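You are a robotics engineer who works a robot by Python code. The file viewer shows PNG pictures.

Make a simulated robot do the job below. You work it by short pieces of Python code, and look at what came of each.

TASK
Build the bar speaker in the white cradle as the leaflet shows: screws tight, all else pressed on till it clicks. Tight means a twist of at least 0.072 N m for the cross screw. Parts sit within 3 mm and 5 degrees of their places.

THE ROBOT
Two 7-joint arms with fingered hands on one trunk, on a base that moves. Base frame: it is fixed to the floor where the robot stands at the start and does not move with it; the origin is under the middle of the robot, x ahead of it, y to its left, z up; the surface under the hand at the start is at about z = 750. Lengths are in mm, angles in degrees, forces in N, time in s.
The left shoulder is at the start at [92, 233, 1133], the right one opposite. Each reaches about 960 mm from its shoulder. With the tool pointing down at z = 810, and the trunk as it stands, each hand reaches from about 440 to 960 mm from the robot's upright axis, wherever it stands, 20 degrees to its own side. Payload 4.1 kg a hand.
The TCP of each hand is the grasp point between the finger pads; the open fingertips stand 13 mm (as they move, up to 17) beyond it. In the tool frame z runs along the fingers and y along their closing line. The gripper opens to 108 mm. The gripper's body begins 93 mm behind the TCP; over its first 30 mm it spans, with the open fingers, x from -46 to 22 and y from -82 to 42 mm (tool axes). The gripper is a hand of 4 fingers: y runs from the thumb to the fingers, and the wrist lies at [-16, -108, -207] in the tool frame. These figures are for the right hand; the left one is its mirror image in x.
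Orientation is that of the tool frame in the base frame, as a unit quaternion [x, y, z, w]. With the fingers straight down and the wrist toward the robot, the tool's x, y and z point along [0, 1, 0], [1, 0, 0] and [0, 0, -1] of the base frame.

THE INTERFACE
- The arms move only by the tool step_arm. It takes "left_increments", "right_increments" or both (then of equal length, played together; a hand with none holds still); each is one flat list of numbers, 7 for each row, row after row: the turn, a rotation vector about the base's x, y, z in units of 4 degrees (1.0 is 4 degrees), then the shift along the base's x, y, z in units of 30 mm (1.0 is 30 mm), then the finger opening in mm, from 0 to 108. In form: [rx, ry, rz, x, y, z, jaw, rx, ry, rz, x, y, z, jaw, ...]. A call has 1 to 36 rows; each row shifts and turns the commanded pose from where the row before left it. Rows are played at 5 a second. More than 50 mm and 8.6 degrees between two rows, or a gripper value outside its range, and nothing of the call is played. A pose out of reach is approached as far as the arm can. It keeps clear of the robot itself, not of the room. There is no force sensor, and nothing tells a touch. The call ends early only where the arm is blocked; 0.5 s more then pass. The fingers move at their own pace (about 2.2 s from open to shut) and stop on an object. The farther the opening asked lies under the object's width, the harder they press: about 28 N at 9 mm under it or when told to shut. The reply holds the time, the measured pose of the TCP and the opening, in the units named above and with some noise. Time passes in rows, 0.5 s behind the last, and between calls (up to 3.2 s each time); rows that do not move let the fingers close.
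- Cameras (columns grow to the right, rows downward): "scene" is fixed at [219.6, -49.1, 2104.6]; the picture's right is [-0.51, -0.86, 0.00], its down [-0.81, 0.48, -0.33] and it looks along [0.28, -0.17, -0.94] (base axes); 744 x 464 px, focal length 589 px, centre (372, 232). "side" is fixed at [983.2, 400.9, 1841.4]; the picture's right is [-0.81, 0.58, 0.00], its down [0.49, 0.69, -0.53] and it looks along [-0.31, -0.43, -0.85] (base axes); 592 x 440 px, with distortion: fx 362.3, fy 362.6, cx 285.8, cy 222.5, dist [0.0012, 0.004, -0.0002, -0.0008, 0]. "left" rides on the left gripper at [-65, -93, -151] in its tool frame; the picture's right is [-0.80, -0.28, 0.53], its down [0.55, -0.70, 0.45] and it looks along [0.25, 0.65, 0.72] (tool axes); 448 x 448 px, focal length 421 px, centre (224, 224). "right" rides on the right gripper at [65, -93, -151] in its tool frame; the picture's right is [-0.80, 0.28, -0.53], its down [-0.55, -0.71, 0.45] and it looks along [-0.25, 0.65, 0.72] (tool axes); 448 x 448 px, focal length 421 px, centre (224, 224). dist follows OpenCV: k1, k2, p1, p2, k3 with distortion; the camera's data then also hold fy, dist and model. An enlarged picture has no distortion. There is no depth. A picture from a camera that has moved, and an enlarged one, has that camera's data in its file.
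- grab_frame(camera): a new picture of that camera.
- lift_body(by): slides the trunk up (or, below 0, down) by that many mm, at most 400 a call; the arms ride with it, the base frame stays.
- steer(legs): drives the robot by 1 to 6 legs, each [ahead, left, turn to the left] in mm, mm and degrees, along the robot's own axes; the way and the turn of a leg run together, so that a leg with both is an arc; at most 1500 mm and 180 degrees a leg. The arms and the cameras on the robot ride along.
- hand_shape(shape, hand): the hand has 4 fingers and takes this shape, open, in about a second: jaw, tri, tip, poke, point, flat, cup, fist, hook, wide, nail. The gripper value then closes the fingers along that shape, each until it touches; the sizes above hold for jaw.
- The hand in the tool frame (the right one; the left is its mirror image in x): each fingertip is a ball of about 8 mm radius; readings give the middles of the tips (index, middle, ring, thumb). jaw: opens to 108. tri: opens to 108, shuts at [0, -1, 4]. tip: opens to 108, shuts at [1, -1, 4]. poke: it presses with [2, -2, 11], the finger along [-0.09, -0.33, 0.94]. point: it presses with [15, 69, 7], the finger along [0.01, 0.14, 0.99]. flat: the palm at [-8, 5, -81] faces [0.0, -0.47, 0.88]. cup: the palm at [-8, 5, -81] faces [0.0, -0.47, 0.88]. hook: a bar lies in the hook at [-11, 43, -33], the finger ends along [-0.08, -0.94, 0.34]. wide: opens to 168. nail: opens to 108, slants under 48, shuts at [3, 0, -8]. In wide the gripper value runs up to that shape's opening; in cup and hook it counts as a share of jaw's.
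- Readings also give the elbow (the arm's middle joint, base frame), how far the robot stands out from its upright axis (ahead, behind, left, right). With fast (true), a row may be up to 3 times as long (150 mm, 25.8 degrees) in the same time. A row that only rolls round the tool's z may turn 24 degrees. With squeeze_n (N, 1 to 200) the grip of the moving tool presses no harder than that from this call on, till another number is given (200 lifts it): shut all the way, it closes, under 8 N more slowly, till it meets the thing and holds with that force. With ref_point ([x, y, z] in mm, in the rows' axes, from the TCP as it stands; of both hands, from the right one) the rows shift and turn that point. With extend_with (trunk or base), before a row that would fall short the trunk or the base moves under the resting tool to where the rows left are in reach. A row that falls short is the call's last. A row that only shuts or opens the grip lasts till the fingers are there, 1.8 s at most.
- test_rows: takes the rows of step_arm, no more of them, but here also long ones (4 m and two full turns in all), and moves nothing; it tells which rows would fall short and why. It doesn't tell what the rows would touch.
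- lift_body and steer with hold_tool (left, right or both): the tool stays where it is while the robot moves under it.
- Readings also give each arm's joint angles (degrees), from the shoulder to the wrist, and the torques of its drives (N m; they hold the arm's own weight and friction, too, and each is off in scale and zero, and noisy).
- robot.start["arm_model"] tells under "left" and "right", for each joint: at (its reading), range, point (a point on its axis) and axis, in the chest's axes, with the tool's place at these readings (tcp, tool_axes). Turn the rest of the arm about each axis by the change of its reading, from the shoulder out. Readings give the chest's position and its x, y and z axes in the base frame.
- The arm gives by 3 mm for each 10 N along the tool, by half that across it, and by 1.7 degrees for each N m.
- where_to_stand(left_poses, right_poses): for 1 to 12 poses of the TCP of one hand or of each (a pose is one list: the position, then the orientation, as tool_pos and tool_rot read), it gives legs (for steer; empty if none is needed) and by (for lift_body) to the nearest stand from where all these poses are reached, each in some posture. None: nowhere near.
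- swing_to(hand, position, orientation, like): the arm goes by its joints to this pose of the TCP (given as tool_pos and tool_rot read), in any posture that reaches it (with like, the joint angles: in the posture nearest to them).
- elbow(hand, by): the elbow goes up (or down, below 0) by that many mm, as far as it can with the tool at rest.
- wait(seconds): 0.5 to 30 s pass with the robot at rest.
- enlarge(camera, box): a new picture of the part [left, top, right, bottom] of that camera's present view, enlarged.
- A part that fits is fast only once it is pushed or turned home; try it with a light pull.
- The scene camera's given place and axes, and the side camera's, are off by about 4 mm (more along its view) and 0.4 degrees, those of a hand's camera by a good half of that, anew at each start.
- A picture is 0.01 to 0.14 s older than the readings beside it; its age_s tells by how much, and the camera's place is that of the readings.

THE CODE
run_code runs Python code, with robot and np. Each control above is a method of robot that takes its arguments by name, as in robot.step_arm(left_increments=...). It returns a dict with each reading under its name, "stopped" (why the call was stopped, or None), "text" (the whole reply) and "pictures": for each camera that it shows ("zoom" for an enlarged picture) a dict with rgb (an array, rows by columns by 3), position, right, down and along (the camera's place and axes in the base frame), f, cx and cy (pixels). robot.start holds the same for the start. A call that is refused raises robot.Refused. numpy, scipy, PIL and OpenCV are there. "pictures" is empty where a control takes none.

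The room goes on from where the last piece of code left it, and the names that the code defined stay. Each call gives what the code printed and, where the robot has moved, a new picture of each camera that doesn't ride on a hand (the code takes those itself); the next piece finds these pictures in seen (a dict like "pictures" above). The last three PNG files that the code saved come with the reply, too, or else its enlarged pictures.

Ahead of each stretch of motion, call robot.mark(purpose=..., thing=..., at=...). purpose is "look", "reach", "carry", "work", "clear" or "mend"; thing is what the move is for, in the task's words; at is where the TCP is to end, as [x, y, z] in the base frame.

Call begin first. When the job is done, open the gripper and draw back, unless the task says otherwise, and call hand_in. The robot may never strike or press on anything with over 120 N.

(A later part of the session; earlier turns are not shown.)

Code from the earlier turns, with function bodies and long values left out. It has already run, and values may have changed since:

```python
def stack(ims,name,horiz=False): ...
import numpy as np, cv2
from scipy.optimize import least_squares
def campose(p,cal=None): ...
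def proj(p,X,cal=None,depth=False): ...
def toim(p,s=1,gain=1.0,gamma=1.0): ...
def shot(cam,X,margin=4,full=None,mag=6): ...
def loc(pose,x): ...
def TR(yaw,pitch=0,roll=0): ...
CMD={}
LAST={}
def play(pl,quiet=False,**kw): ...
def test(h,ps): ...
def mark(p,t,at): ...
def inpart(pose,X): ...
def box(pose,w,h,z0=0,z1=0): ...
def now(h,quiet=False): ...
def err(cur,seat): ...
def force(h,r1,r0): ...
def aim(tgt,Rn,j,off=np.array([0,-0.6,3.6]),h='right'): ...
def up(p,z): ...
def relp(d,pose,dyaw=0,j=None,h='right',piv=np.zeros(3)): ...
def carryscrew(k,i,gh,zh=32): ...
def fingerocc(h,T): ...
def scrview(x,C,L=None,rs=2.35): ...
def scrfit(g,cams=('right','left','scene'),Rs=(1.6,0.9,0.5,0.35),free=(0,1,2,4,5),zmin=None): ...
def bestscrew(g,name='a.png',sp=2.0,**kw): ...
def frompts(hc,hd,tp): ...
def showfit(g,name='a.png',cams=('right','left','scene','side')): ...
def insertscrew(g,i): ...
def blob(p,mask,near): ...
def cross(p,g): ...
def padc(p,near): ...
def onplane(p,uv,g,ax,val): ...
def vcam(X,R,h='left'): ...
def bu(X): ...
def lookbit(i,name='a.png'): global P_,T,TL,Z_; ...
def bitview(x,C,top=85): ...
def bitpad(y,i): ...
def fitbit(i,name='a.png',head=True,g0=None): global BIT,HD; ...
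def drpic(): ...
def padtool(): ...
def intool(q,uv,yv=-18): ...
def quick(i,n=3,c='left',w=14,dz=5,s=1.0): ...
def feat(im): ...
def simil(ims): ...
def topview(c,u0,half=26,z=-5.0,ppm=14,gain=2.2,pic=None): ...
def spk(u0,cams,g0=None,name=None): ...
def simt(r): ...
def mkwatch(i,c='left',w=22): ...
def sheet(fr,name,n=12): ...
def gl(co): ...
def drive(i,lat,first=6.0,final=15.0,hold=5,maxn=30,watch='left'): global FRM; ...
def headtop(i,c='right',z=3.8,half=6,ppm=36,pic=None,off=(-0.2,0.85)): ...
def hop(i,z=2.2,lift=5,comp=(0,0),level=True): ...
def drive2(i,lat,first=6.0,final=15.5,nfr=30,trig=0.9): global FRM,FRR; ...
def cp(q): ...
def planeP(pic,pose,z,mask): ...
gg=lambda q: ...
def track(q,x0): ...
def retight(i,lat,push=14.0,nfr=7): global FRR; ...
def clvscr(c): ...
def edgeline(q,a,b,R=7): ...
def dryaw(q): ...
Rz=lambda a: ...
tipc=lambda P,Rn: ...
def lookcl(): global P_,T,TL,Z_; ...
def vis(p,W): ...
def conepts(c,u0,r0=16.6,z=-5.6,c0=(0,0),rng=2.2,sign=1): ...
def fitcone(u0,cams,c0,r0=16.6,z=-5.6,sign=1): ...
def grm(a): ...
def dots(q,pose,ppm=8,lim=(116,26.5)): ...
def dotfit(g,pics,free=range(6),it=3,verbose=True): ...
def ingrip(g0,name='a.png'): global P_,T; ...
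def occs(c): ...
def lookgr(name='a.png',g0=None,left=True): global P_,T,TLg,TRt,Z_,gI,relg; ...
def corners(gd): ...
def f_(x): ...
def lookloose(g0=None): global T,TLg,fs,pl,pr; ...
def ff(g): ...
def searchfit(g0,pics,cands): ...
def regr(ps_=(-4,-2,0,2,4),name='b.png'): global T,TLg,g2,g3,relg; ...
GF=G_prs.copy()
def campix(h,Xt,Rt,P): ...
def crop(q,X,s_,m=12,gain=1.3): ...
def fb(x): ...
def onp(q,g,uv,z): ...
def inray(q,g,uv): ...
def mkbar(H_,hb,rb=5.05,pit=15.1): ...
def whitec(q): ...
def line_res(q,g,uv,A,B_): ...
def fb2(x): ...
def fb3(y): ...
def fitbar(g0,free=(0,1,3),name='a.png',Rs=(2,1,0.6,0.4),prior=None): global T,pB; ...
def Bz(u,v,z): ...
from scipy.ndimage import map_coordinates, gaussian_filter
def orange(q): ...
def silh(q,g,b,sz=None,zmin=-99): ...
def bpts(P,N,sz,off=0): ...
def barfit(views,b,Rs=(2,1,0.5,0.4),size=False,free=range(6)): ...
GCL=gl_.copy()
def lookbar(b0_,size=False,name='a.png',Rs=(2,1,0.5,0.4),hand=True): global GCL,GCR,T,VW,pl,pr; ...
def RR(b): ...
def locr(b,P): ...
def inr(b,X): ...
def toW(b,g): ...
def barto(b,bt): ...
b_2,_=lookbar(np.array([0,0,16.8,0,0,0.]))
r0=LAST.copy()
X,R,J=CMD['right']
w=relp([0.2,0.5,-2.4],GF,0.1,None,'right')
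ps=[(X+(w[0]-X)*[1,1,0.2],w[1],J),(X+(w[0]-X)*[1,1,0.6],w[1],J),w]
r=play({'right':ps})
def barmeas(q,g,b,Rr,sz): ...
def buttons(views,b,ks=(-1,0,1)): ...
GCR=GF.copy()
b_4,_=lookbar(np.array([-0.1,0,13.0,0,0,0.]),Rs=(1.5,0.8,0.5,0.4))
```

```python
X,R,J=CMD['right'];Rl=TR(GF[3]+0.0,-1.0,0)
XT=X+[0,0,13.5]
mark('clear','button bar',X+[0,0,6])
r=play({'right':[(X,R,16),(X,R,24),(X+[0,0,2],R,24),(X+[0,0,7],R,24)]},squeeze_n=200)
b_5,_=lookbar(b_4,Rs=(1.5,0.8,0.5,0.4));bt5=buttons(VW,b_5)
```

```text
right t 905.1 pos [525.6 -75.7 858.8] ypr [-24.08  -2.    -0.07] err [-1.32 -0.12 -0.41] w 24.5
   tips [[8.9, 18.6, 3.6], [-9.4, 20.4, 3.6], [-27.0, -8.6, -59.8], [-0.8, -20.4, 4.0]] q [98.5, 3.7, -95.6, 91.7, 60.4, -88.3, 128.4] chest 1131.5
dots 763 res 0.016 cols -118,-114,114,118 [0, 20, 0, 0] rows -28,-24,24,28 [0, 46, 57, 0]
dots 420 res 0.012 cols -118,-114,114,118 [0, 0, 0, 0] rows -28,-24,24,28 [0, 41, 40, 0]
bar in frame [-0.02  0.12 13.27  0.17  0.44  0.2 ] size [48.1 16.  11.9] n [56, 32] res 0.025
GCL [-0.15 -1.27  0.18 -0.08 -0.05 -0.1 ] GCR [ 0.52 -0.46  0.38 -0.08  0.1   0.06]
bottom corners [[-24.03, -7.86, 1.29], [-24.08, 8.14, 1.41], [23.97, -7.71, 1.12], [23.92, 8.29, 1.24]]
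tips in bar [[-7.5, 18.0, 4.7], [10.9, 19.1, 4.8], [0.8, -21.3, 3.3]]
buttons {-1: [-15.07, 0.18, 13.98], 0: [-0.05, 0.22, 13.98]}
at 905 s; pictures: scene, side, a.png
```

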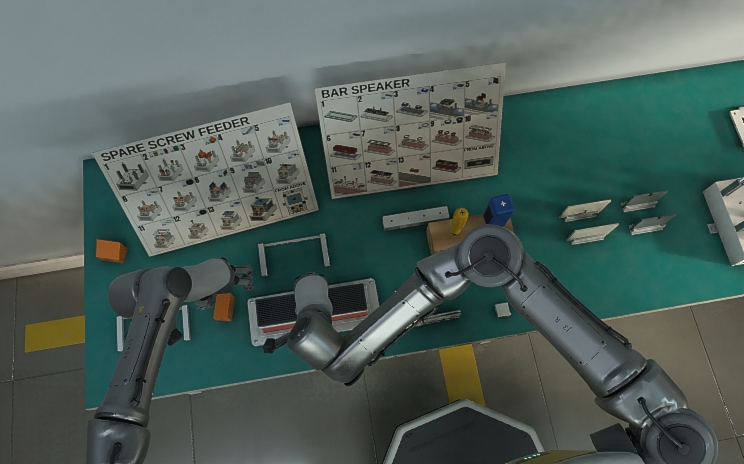

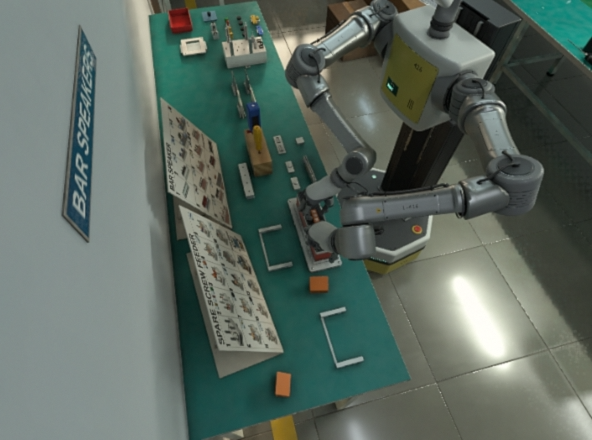

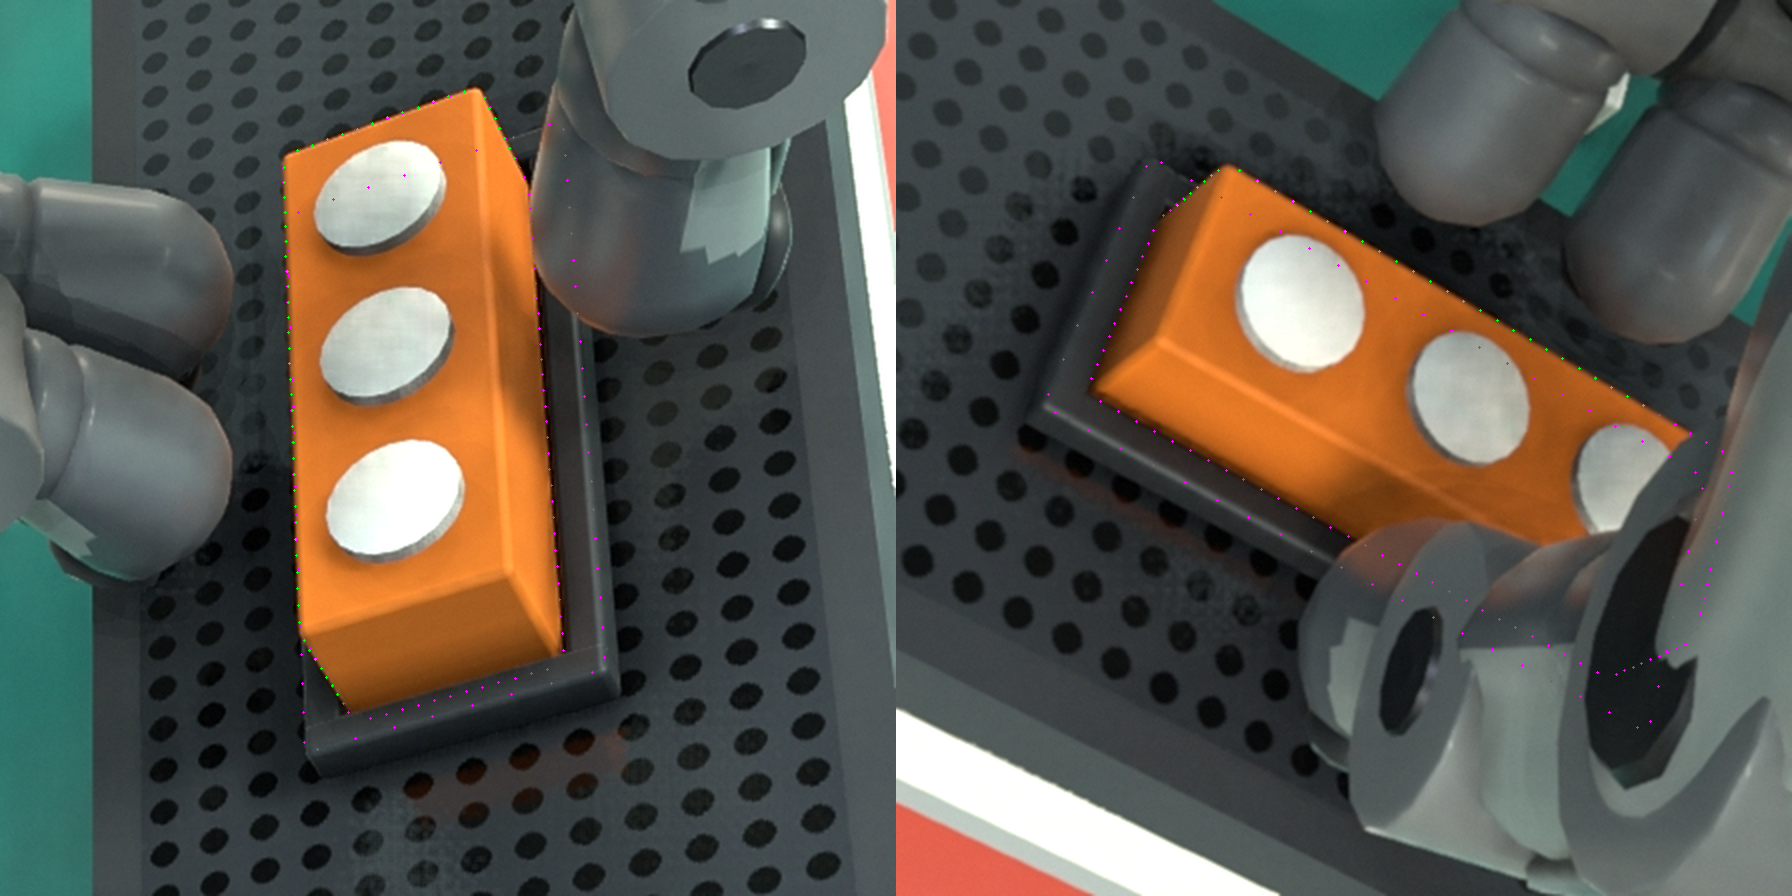

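```python
X,R,J=CMD['right'];Rl=TR(GCR[3],0,0)
top=loc(GCR,[b_5[0],b_5[1],b_5[2]])
wa=aim(top+[0,0,11.0],Rl,16,off=np.array([0,-0.6,3.6]),h='right')
ps=[(X+(wa[0]-X)*0.6,wa[1],24),(wa[0],wa[1],16),(wa[0],wa[1],8),(wa[0],wa[1],0),(wa[0],wa[1],0),(wa[0]+[0,0,-1.5],wa[1],0)]
print(test('right',ps),wa[0]-X);mark('reach','button bar',ps[-1][0])
r=play({'right':ps},squeeze_n=200);rP0=LAST.copy();XP=CMD['right'][0].copy()
b_6,_=lookbar(b_5,Rs=(1.5,0.8,0.5,0.4))
```

```text
every row is in reach
right fingertips at the last pose, as now bent (base frame): [[548.0, -74.0, 861.0], [542.0, -91.0, 861.0], [509.0, -97.0, 925.0], [507.0, -68.0, 862.0]] [1.84 0.09 6.77]
right t 907.8 pos [528.1 -74.5 864.8] ypr [-22.02  -0.48   0.09] err [-0.66  0.99  0.32] w 0.0
   tips [[7.6, 9.5, 6.1], [-11.7, -10.4, -4.5], [-26.9, -6.8, -66.1], [3.3, 3.4, 0.0]] q [98.4, 4.8, -94.7, 92.0, 60.8, -86.6, 125.7] chest 1131.5
dots 751 res 0.024 cols -118,-114,114,118 [0, 19, 0, 0] rows -28,-24,24,28 [0, 94, 43, 0]
dots 570 res 0.027 cols -118,-114,114,118 [0, 0, 2, 0] rows -28,-24,24,28 [0, 62, 38, 0]
bar in frame [-0.33 -0.3  13.06  0.36 -0.68  0.45] size [48.1 16.  11.9] n [14, 9] res 0.009
GCL [-0.13 -1.31  0.26 -0.08 -0.06 -0.1 ] GCR [ 0.23 -0.53  0.64 -0.1   0.08 -0.01]
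bottom corners [[-24.37, -8.59, 1.34], [-24.48, 7.41, 1.15], [23.62, -8.29, 0.97], [23.52, 7.71, 0.78]]
tips in bar [[-7.6, 10.8, 6.8], [11.6, -9.4, 17.2], [-3.3, 4.6, 12.8]]
at 911 s; pictures: scene, side, a.png
```

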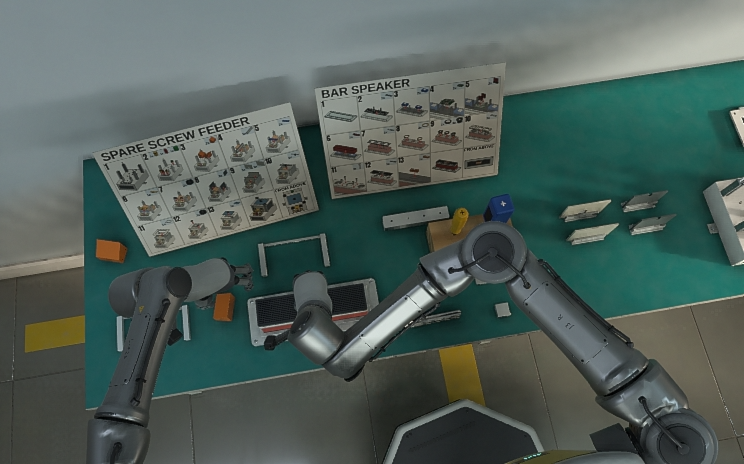

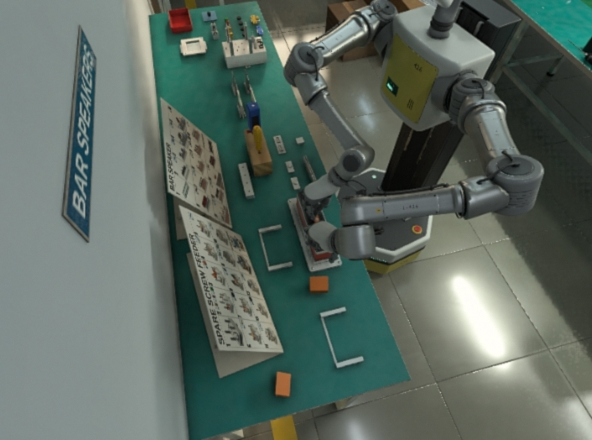

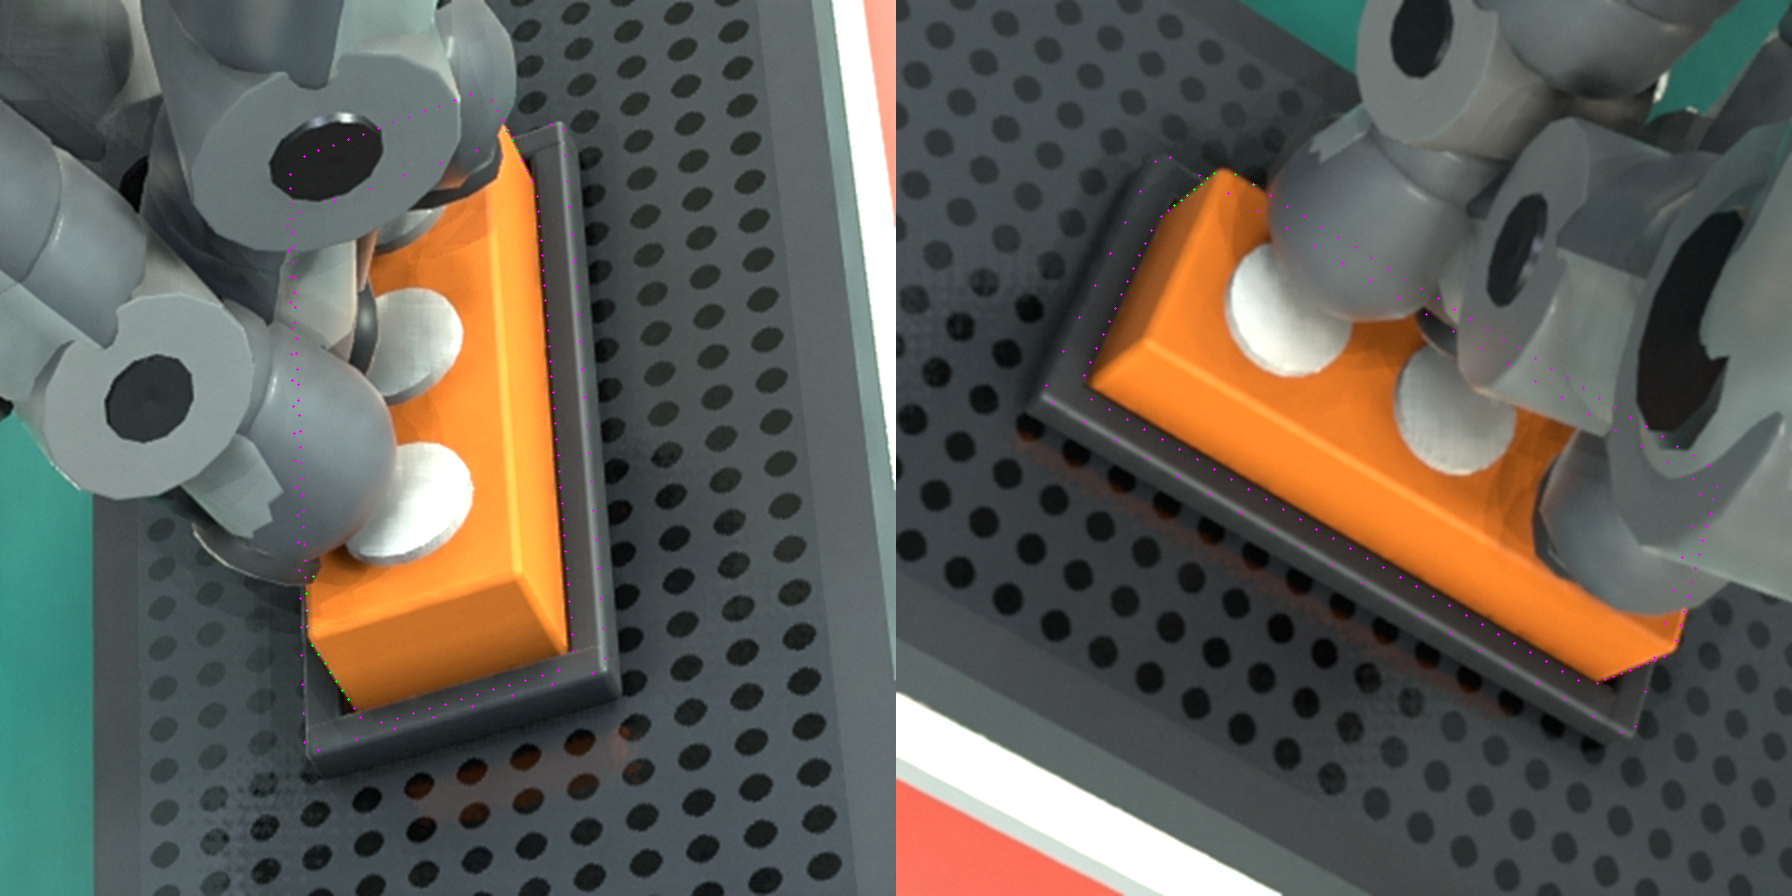

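```python
X,R,J=CMD['right']
mark('reach','button bar',X+[0,0,2])
r=play({'right':[(X+[0,0,2.5],R,0),(X+[0,0,3],R,5),(X+[0,0,3],R,5),(X+[0,0,3],R,5),(X+[0,0,3],R,5)]})
b_6,_=lookbar(b_5,Rs=(1.5,0.8,0.5,0.4))
```

```text
right t 913.0 pos [527.5 -75.8 867.4] ypr [-22.02  -0.48   0.09] err [-1.26 -0.31 -0.08] w 4.1
   tips [[9.5, 9.6, 4.6], [-8.6, 9.8, 4.1], [-27.1, -7.8, -59.5], [1.1, -10.5, 3.2]] q [98.6, 5.0, -94.5, 92.2, 61.0, -86.8, 125.6] chest 1131.5
dots 756 res 0.015 cols -118,-114,114,118 [0, 19, 0, 0] rows -28,-24,24,28 [0, 92, 55, 0]
dots 487 res 0.012 cols -118,-114,114,118 [0, 0, 2, 0] rows -28,-24,24,28 [0, 61, 36, 0]
bar in frame [-0.01 -0.28 13.25  0.47  0.26  0.19] size [48.1 16.  11.9] n [29, 19] res 0.021
GCL [-0.08 -1.34  0.21 -0.09 -0.05 -0.11] GCR [ 0.09 -0.84  1.3  -0.11  0.02  0.08]
bottom corners [[-23.98, -8.42, 1.29], [-24.11, 7.58, 1.36], [24.01, -8.03, 1.13], [23.88, 7.97, 1.21]]
tips in bar [[-9.5, 11.2, 11.1], [8.6, 11.3, 11.6], [-1.2, -8.9, 12.5]]
at 913 s; pictures: scene, side, a.png
```

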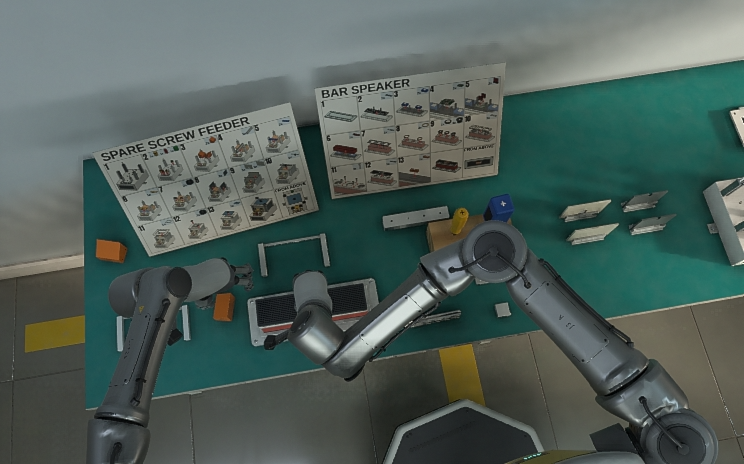

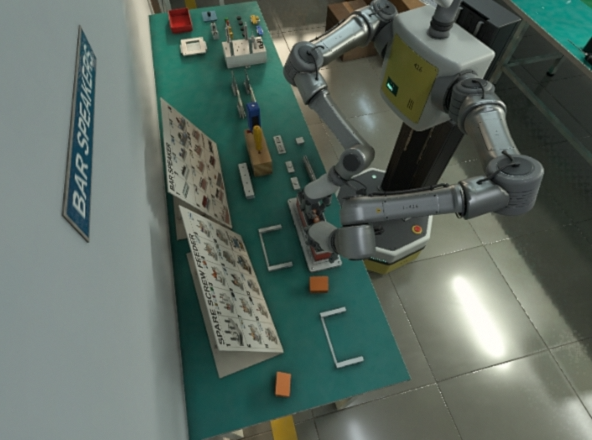

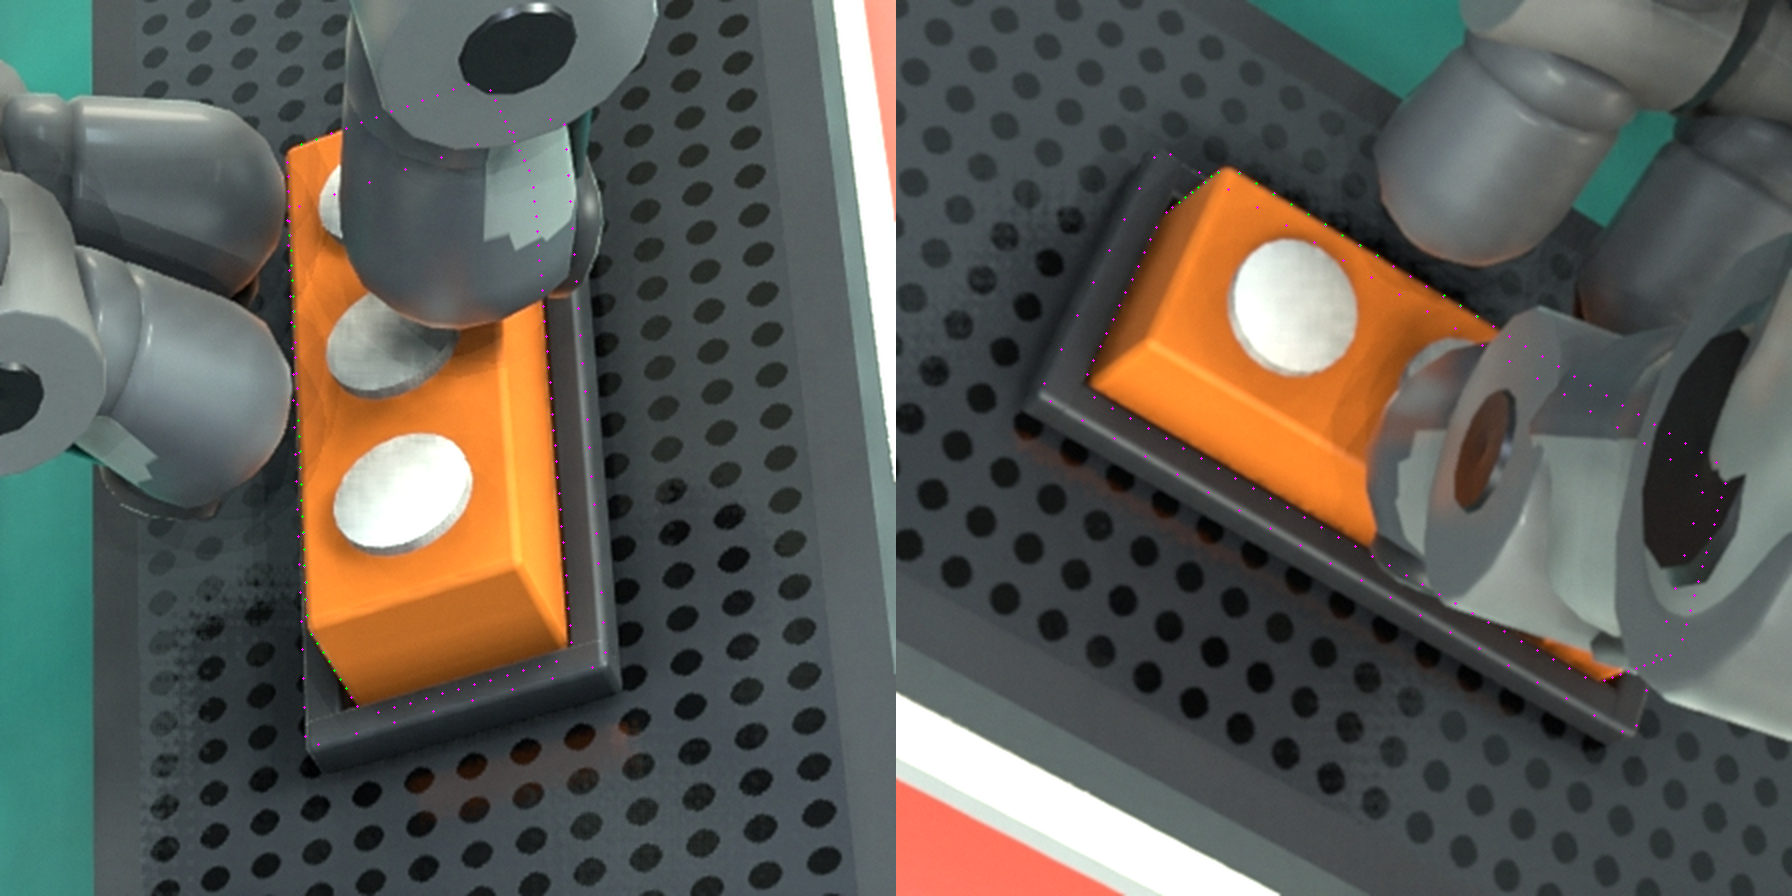

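```python
X,R,J=CMD['right'];XP=relp([0.6,-1.4,0],GF,0,None,'right')[0];rP0=LAST.copy()
ps=[(XP+[0,0,-d],R,J) for d in(1.5,3.5,5.5,8,10.5,12.5)]
print(test('right',ps));mark('work','button bar',ps[-1][0])
r=play({'right':ps});print('F',force('right',r,rP0))
b_7,_=lookbar(up(b_6,-0.6),Rs=(1.5,0.8,0.5,0.4));bt7=buttons(VW,b_7)
```

```text
every row is in reach
right fingertips at the last pose, as now bent (base frame): [[538.0, -70.0, 851.0], [532.0, -87.0, 851.0], [508.0, -97.0, 915.0], [516.0, -70.0, 852.0]]
right t 914.7 pos [528.2 -75.3 861.1] ypr [-22.02  -0.51  -0.07] err [0.96 0.22 6.12] w 5.0
   tips [[9.5, 9.6, 4.6], [-10.3, 7.5, 2.7], [-27.1, -7.8, -59.5], [-0.3, -12.6, 3.9]] q [97.9, 4.5, -94.9, 91.4, 60.4, -86.6, 125.4] chest 1131.7
F [ -2.64   0.02 -17.49]
dots 710 res 0.015 cols -118,-114,114,118 [0, 20, 0, 0] rows -28,-24,24,28 [0, 81, 43, 0]
dots 481 res 0.012 cols -118,-114,114,118 [0, 0, 5, 0] rows -28,-24,24,28 [0, 54, 39, 0]
bar in frame [ 0.16  0.01 12.03 -0.03 -0.15  0.69] size [48.1 16.  11.9] n [20, 14] res 0.022
GCL [ 1.11 -1.28 -0.78 -0.11  0.18 -0.09] GCR [ 0.81 -0.72 -0.66 -0.11  0.03  0.07]
bottom corners [[-23.99, -8.01, 0.34], [-23.98, 7.99, 0.3], [24.01, -8.03, -0.24], [24.02, 7.97, -0.28]]
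tips in bar [[-9.7, 11.1, 6.2], [10.1, 9.1, 8.3], [0.1, -11.1, 6.8]]
buttons {-1: [-14.91, 0.1, 12.93]}
at 915 s; pictures: scene, side, a.png
```

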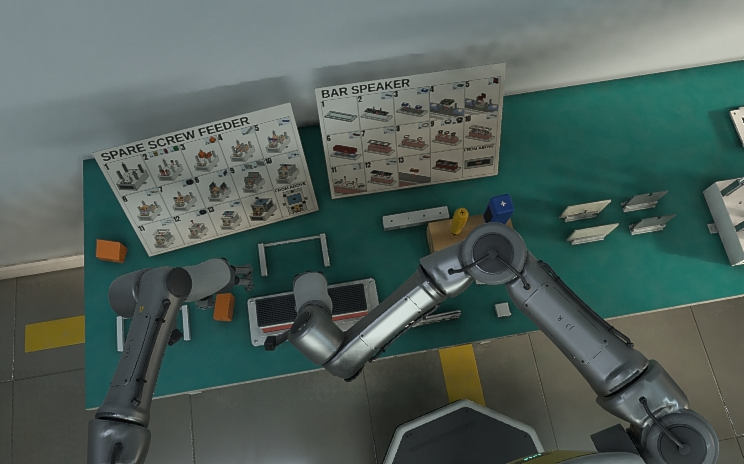

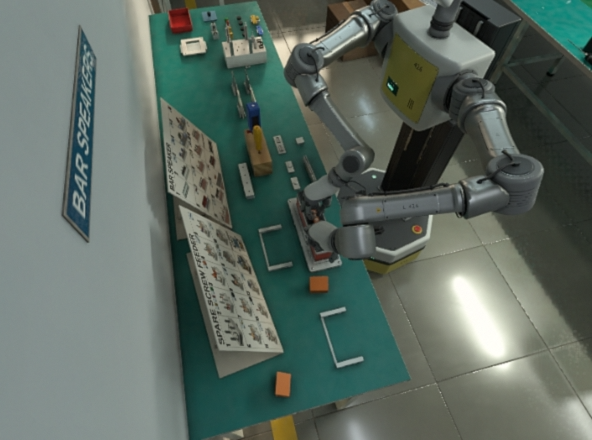

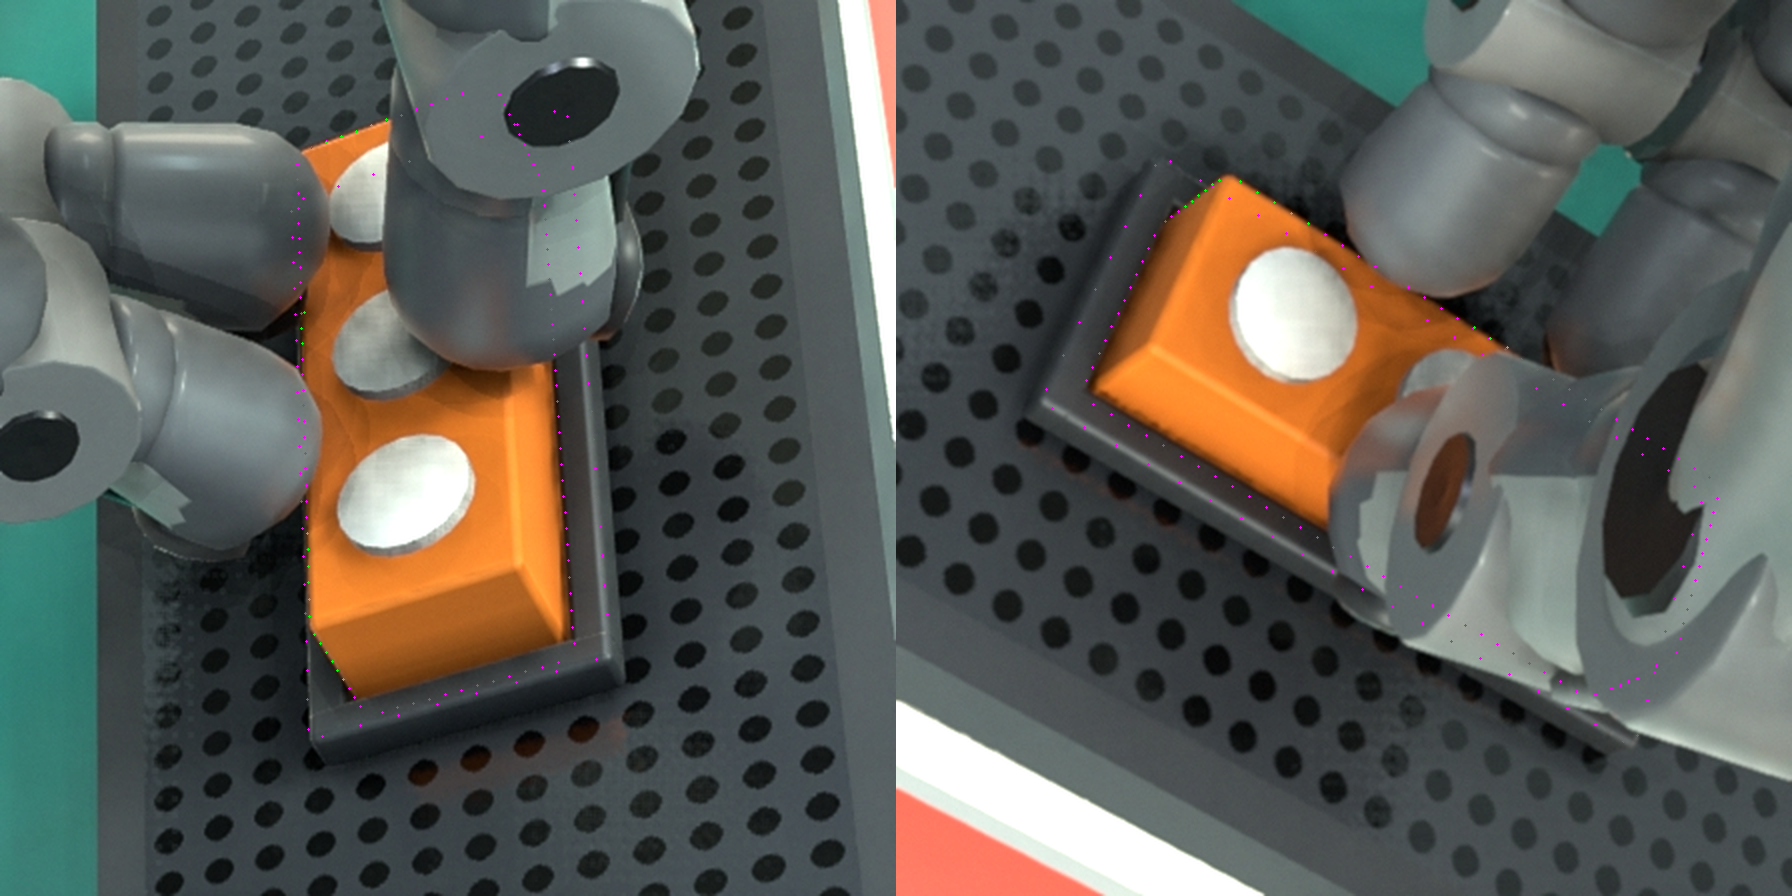

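```python
X,R,J=CMD['right'];R2=TR(GCR[3],-1.0,0)@TR(GCR[3]).T@R
ps=[(XP+[0,0,-9],R,J),(XP+[0,0,-5],R,J),(XP+[0,0,-3.5],R,13),(XP+[0,0,-3.5],R2,21),(XP+[0,0,-5],R2,24),(XP+[0,0,-9],R2,24),(XP+[0,0,-13],R2,24)]
print(test('right',ps));mark('reach','button bar',ps[-1][0])
r=play({'right':ps});print('F',force('right',r,rP0))
b_8,_=lookbar(b_7,Rs=(1.5,0.8,0.5,0.4));bt8=buttons(VW,b_8)
```

```text
every row is in reach
right fingertips at the last pose, as now bent (base frame): [[538.0, -71.0, 851.0], [529.0, -87.0, 852.0], [507.0, -97.0, 915.0], [515.0, -71.0, 851.0]]
right t 916.6 pos [528.7 -74.3 855. ] ypr [-21.92  -1.11   0.22] err [1.46 1.22 0.52] w 23.7
   tips [[8.6, 20.9, 3.5], [-9.1, 19.8, 4.0], [-27.1, -7.8, -59.5], [-0.7, -20.3, 3.1]] q [96.8, 3.8, -96.3, 91.5, 58.6, -86.3, 127.0] chest 1140.2
F [ 0.61 -0.65  1.19]
dots 740 res 0.015 cols -118,-114,114,118 [0, 19, 0, 0] rows -28,-24,24,28 [0, 42, 53, 0]
dots 430 res 0.011 cols -118,-114,114,118 [0, 1, 5, 0] rows -28,-24,24,28 [0, 40, 33, 0]
bar in frame [ 0.02 -0.09 12.1   0.08  0.49  0.26] size [48.1 16.  11.9] n [53, 30] res 0.035
GCL [ 0.71 -0.72  0.55 -0.21  0.04 -0.07] GCR [-0.79 -0.94 -0.17 -0.15 -0.05  0.03]
bottom corners [[-24.02, -8.02, 0.14], [-24.04, 7.98, 0.27], [23.98, -7.95, -0.08], [23.96, 8.05, 0.06]]
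tips in bar [[-8.6, 20.6, -0.3], [9.1, 19.5, -0.8], [0.7, -20.6, -0.3]]
buttons {-1: [-15.02, -0.01, 12.8], 0: [0.01, 0.01, 12.78]}
at 917 s; pictures: scene, side, a.png
```

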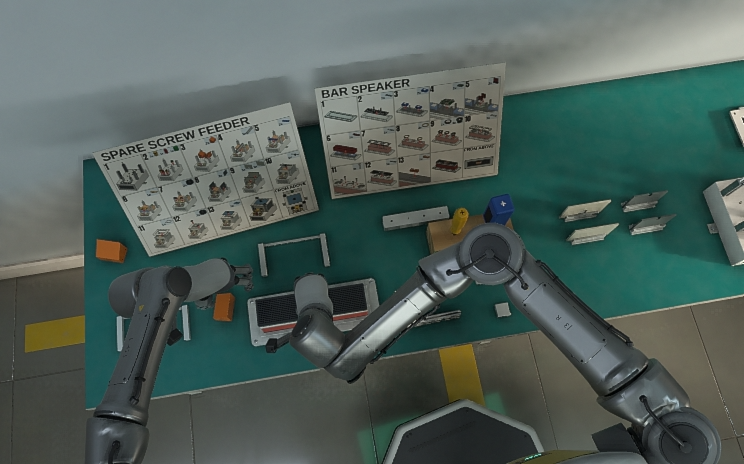

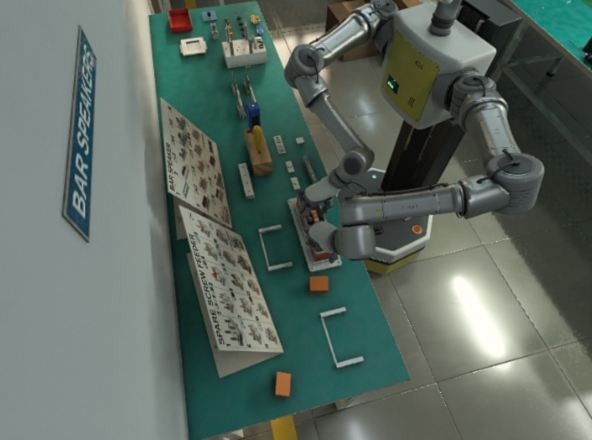

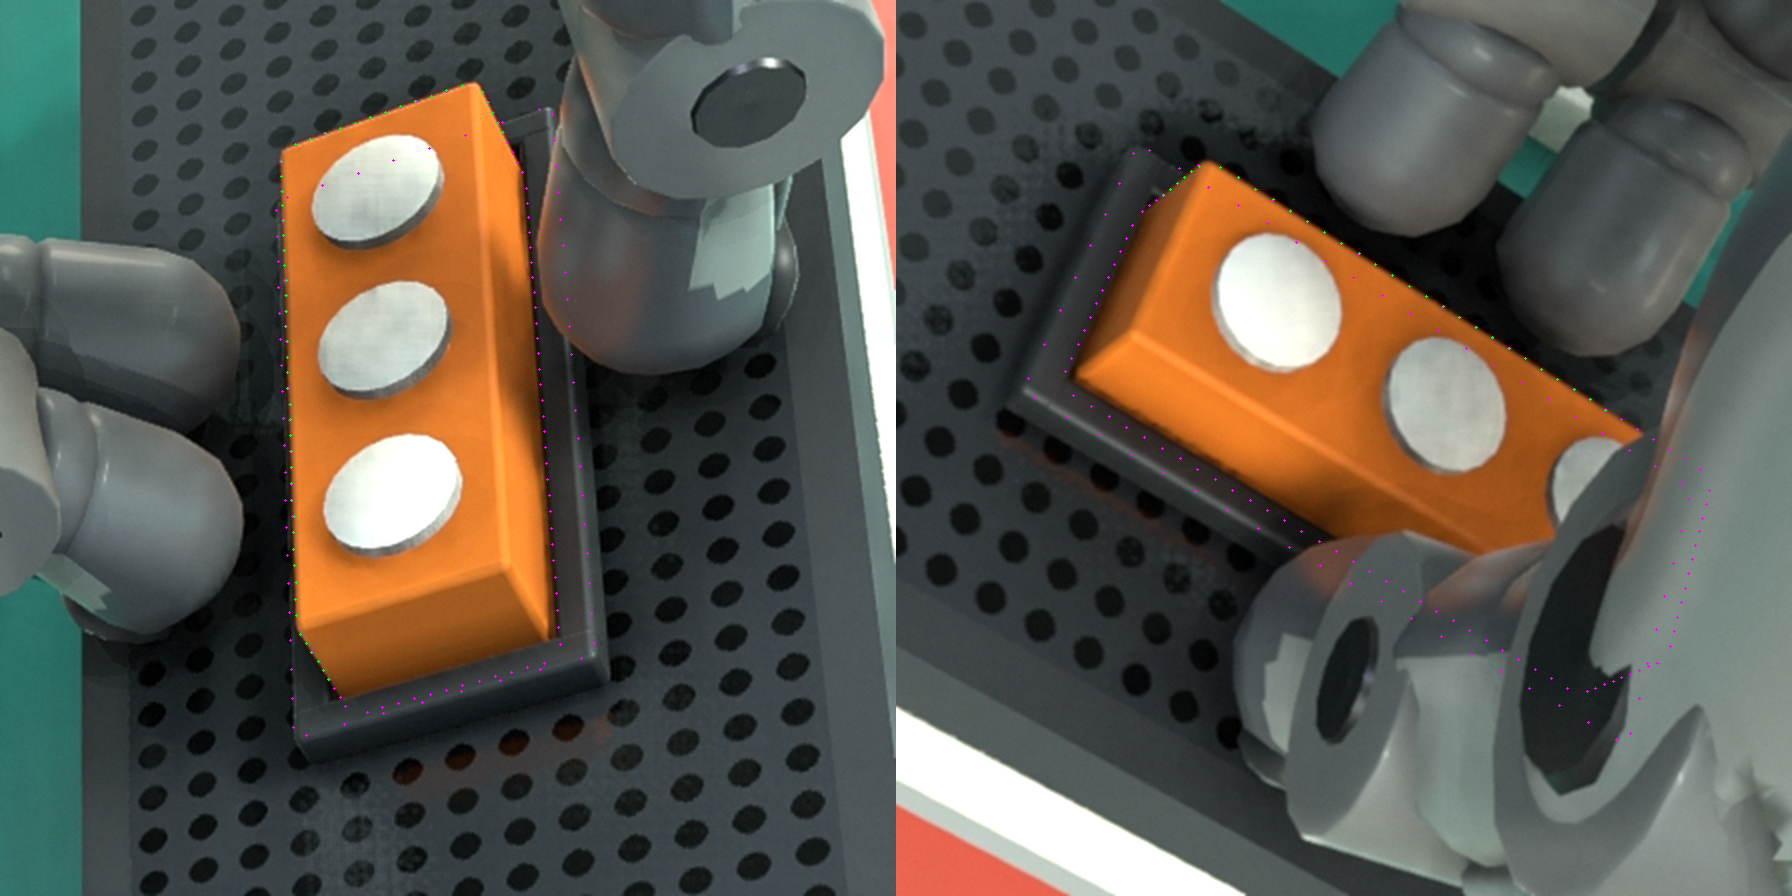

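```python
X,R,J=CMD['right'];X=X+[0,0,-1.6]
mark('work','button bar',X+[0,0,3.5])
r=play({'right':[(X+[0,0,0.6],R,20),(X,R,10)]+[(X,R,10)]*5},squeeze_n=2);r0=LAST.copy()
def endshot():
    p=now('left',True);return shot('left',box(np.r_[loc(GF,[-120,0,-9]),GF[3:]],30,74,-15,12),full=p)
b_9,_=lookbar(b_8,Rs=(0.8,0.5,0.4),name=None);bt9=buttons(VW,b_9);qa=endshot();ga=GCL.copy()
r=play({'right':[(X+[0,0,d],R,10) for d in(1.2,2.4,3.5)]});print('F',force('right',r,r0))
b_10,_=lookbar(b_8,Rs=(1.5,0.8,0.5,0.4),name='b.png');bt10=buttons(VW,b_10);qb=endshot();print('grille moved (left cam)',err(GCL,ga).round(2))
stack([toim(qa,1.9,1.8),toim(qb,1.9,1.8)],'a.png',True)
```

```text
right t 918.6 pos [525.5 -75.4 853. ] ypr [-21.92  -1.18   0.31] err [-1.74  0.12  0.12] w 15.1
   tips [[9.4, 13.9, 4.2], [-9.0, 13.7, 3.8], [-26.5, -6.8, -63.3], [-0.5, -15.8, 3.1]] q [96.7, 3.8, -96.4, 91.6, 58.4, -86.3, 127.1] chest 1140.2
dots 708 res 0.014 cols -118,-114,114,118 [0, 19, 0, 0] rows -28,-24,24,28 [0, 51, 46, 0]
dots 435 res 0.01 cols -118,-114,114,118 [0, 1, 0, 0] rows -28,-24,24,28 [0, 47, 35, 0]
bar in frame [ 0.05 -0.06 11.99 -0.04  0.07  0.04] size [48.1 16.  11.9] n [34, 10] res 0.022
GCL [ 0.65 -0.93  0.52 -0.21  0.07 -0.07] GCR [-0.29 -1.02  0.89 -0.1   0.01  0.01]
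bottom corners [[-23.96, -8.03, 0.0], [-23.95, 7.97, 0.02], [24.04, -8.07, -0.03], [24.05, 7.93, -0.01]]
tips in bar [[-9.0, 13.6, -1.8], [9.4, 13.4, -1.4], [1.0, -16.1, -1.2]]
buttons {-1: [-15.01, -0.01, 12.8], 0: [0.03, 0.01, 12.76]}
right t 919.6 pos [526.3 -75.2 856.7] ypr [-22.18  -1.08   0.38] err [-0.94  0.32  0.32] w 14.4
   tips [[9.4, 13.9, 4.2], [-9.0, 13.7, 3.8], [-26.5, -6.8, -63.3], [-0.5, -15.8, 3.1]] q [96.8, 3.9, -96.1, 91.7, 58.6, -86.5, 127.0] chest 1140.2
F [ 0.78 -0.33  2.83]
dots 723 res 0.015 cols -118,-114,114,118 [0, 19, 0, 0] rows -28,-24,24,28 [0, 58, 49, 0]
dots 450 res 0.012 cols -118,-114,114,118 [0, 1, 5, 0] rows -28,-24,24,28 [0, 50, 36, 0]
bar in frame [ 0.02 -0.07 12.02 -0.08  0.01  0.04] size [48.1 16.  11.9] n [34, 13] res 0.019
GCL [ 0.63 -0.97  0.5  -0.21  0.08 -0.07] GCR [-0.34 -0.06 -0.38 -0.18  0.08  0.06]
bottom corners [[-23.99, -8.04, 0.03], [-23.97, 7.96, 0.04], [24.01, -8.1, 0.0], [24.03, 7.9, 0.01]]
tips in bar [[-9.1, 13.7, 0.9], [9.3, 13.6, 1.3], [0.9, -16.0, 1.4]]
buttons {-1: [-15.04, -0.03, 12.82], 0: [0.03, 0.0, 12.74]}
grille moved (left cam) [-0.02 -0.04 -0.01  0.    0.08 -0.07]
at 920 s; pictures: scene, side, b.png, a.png
```

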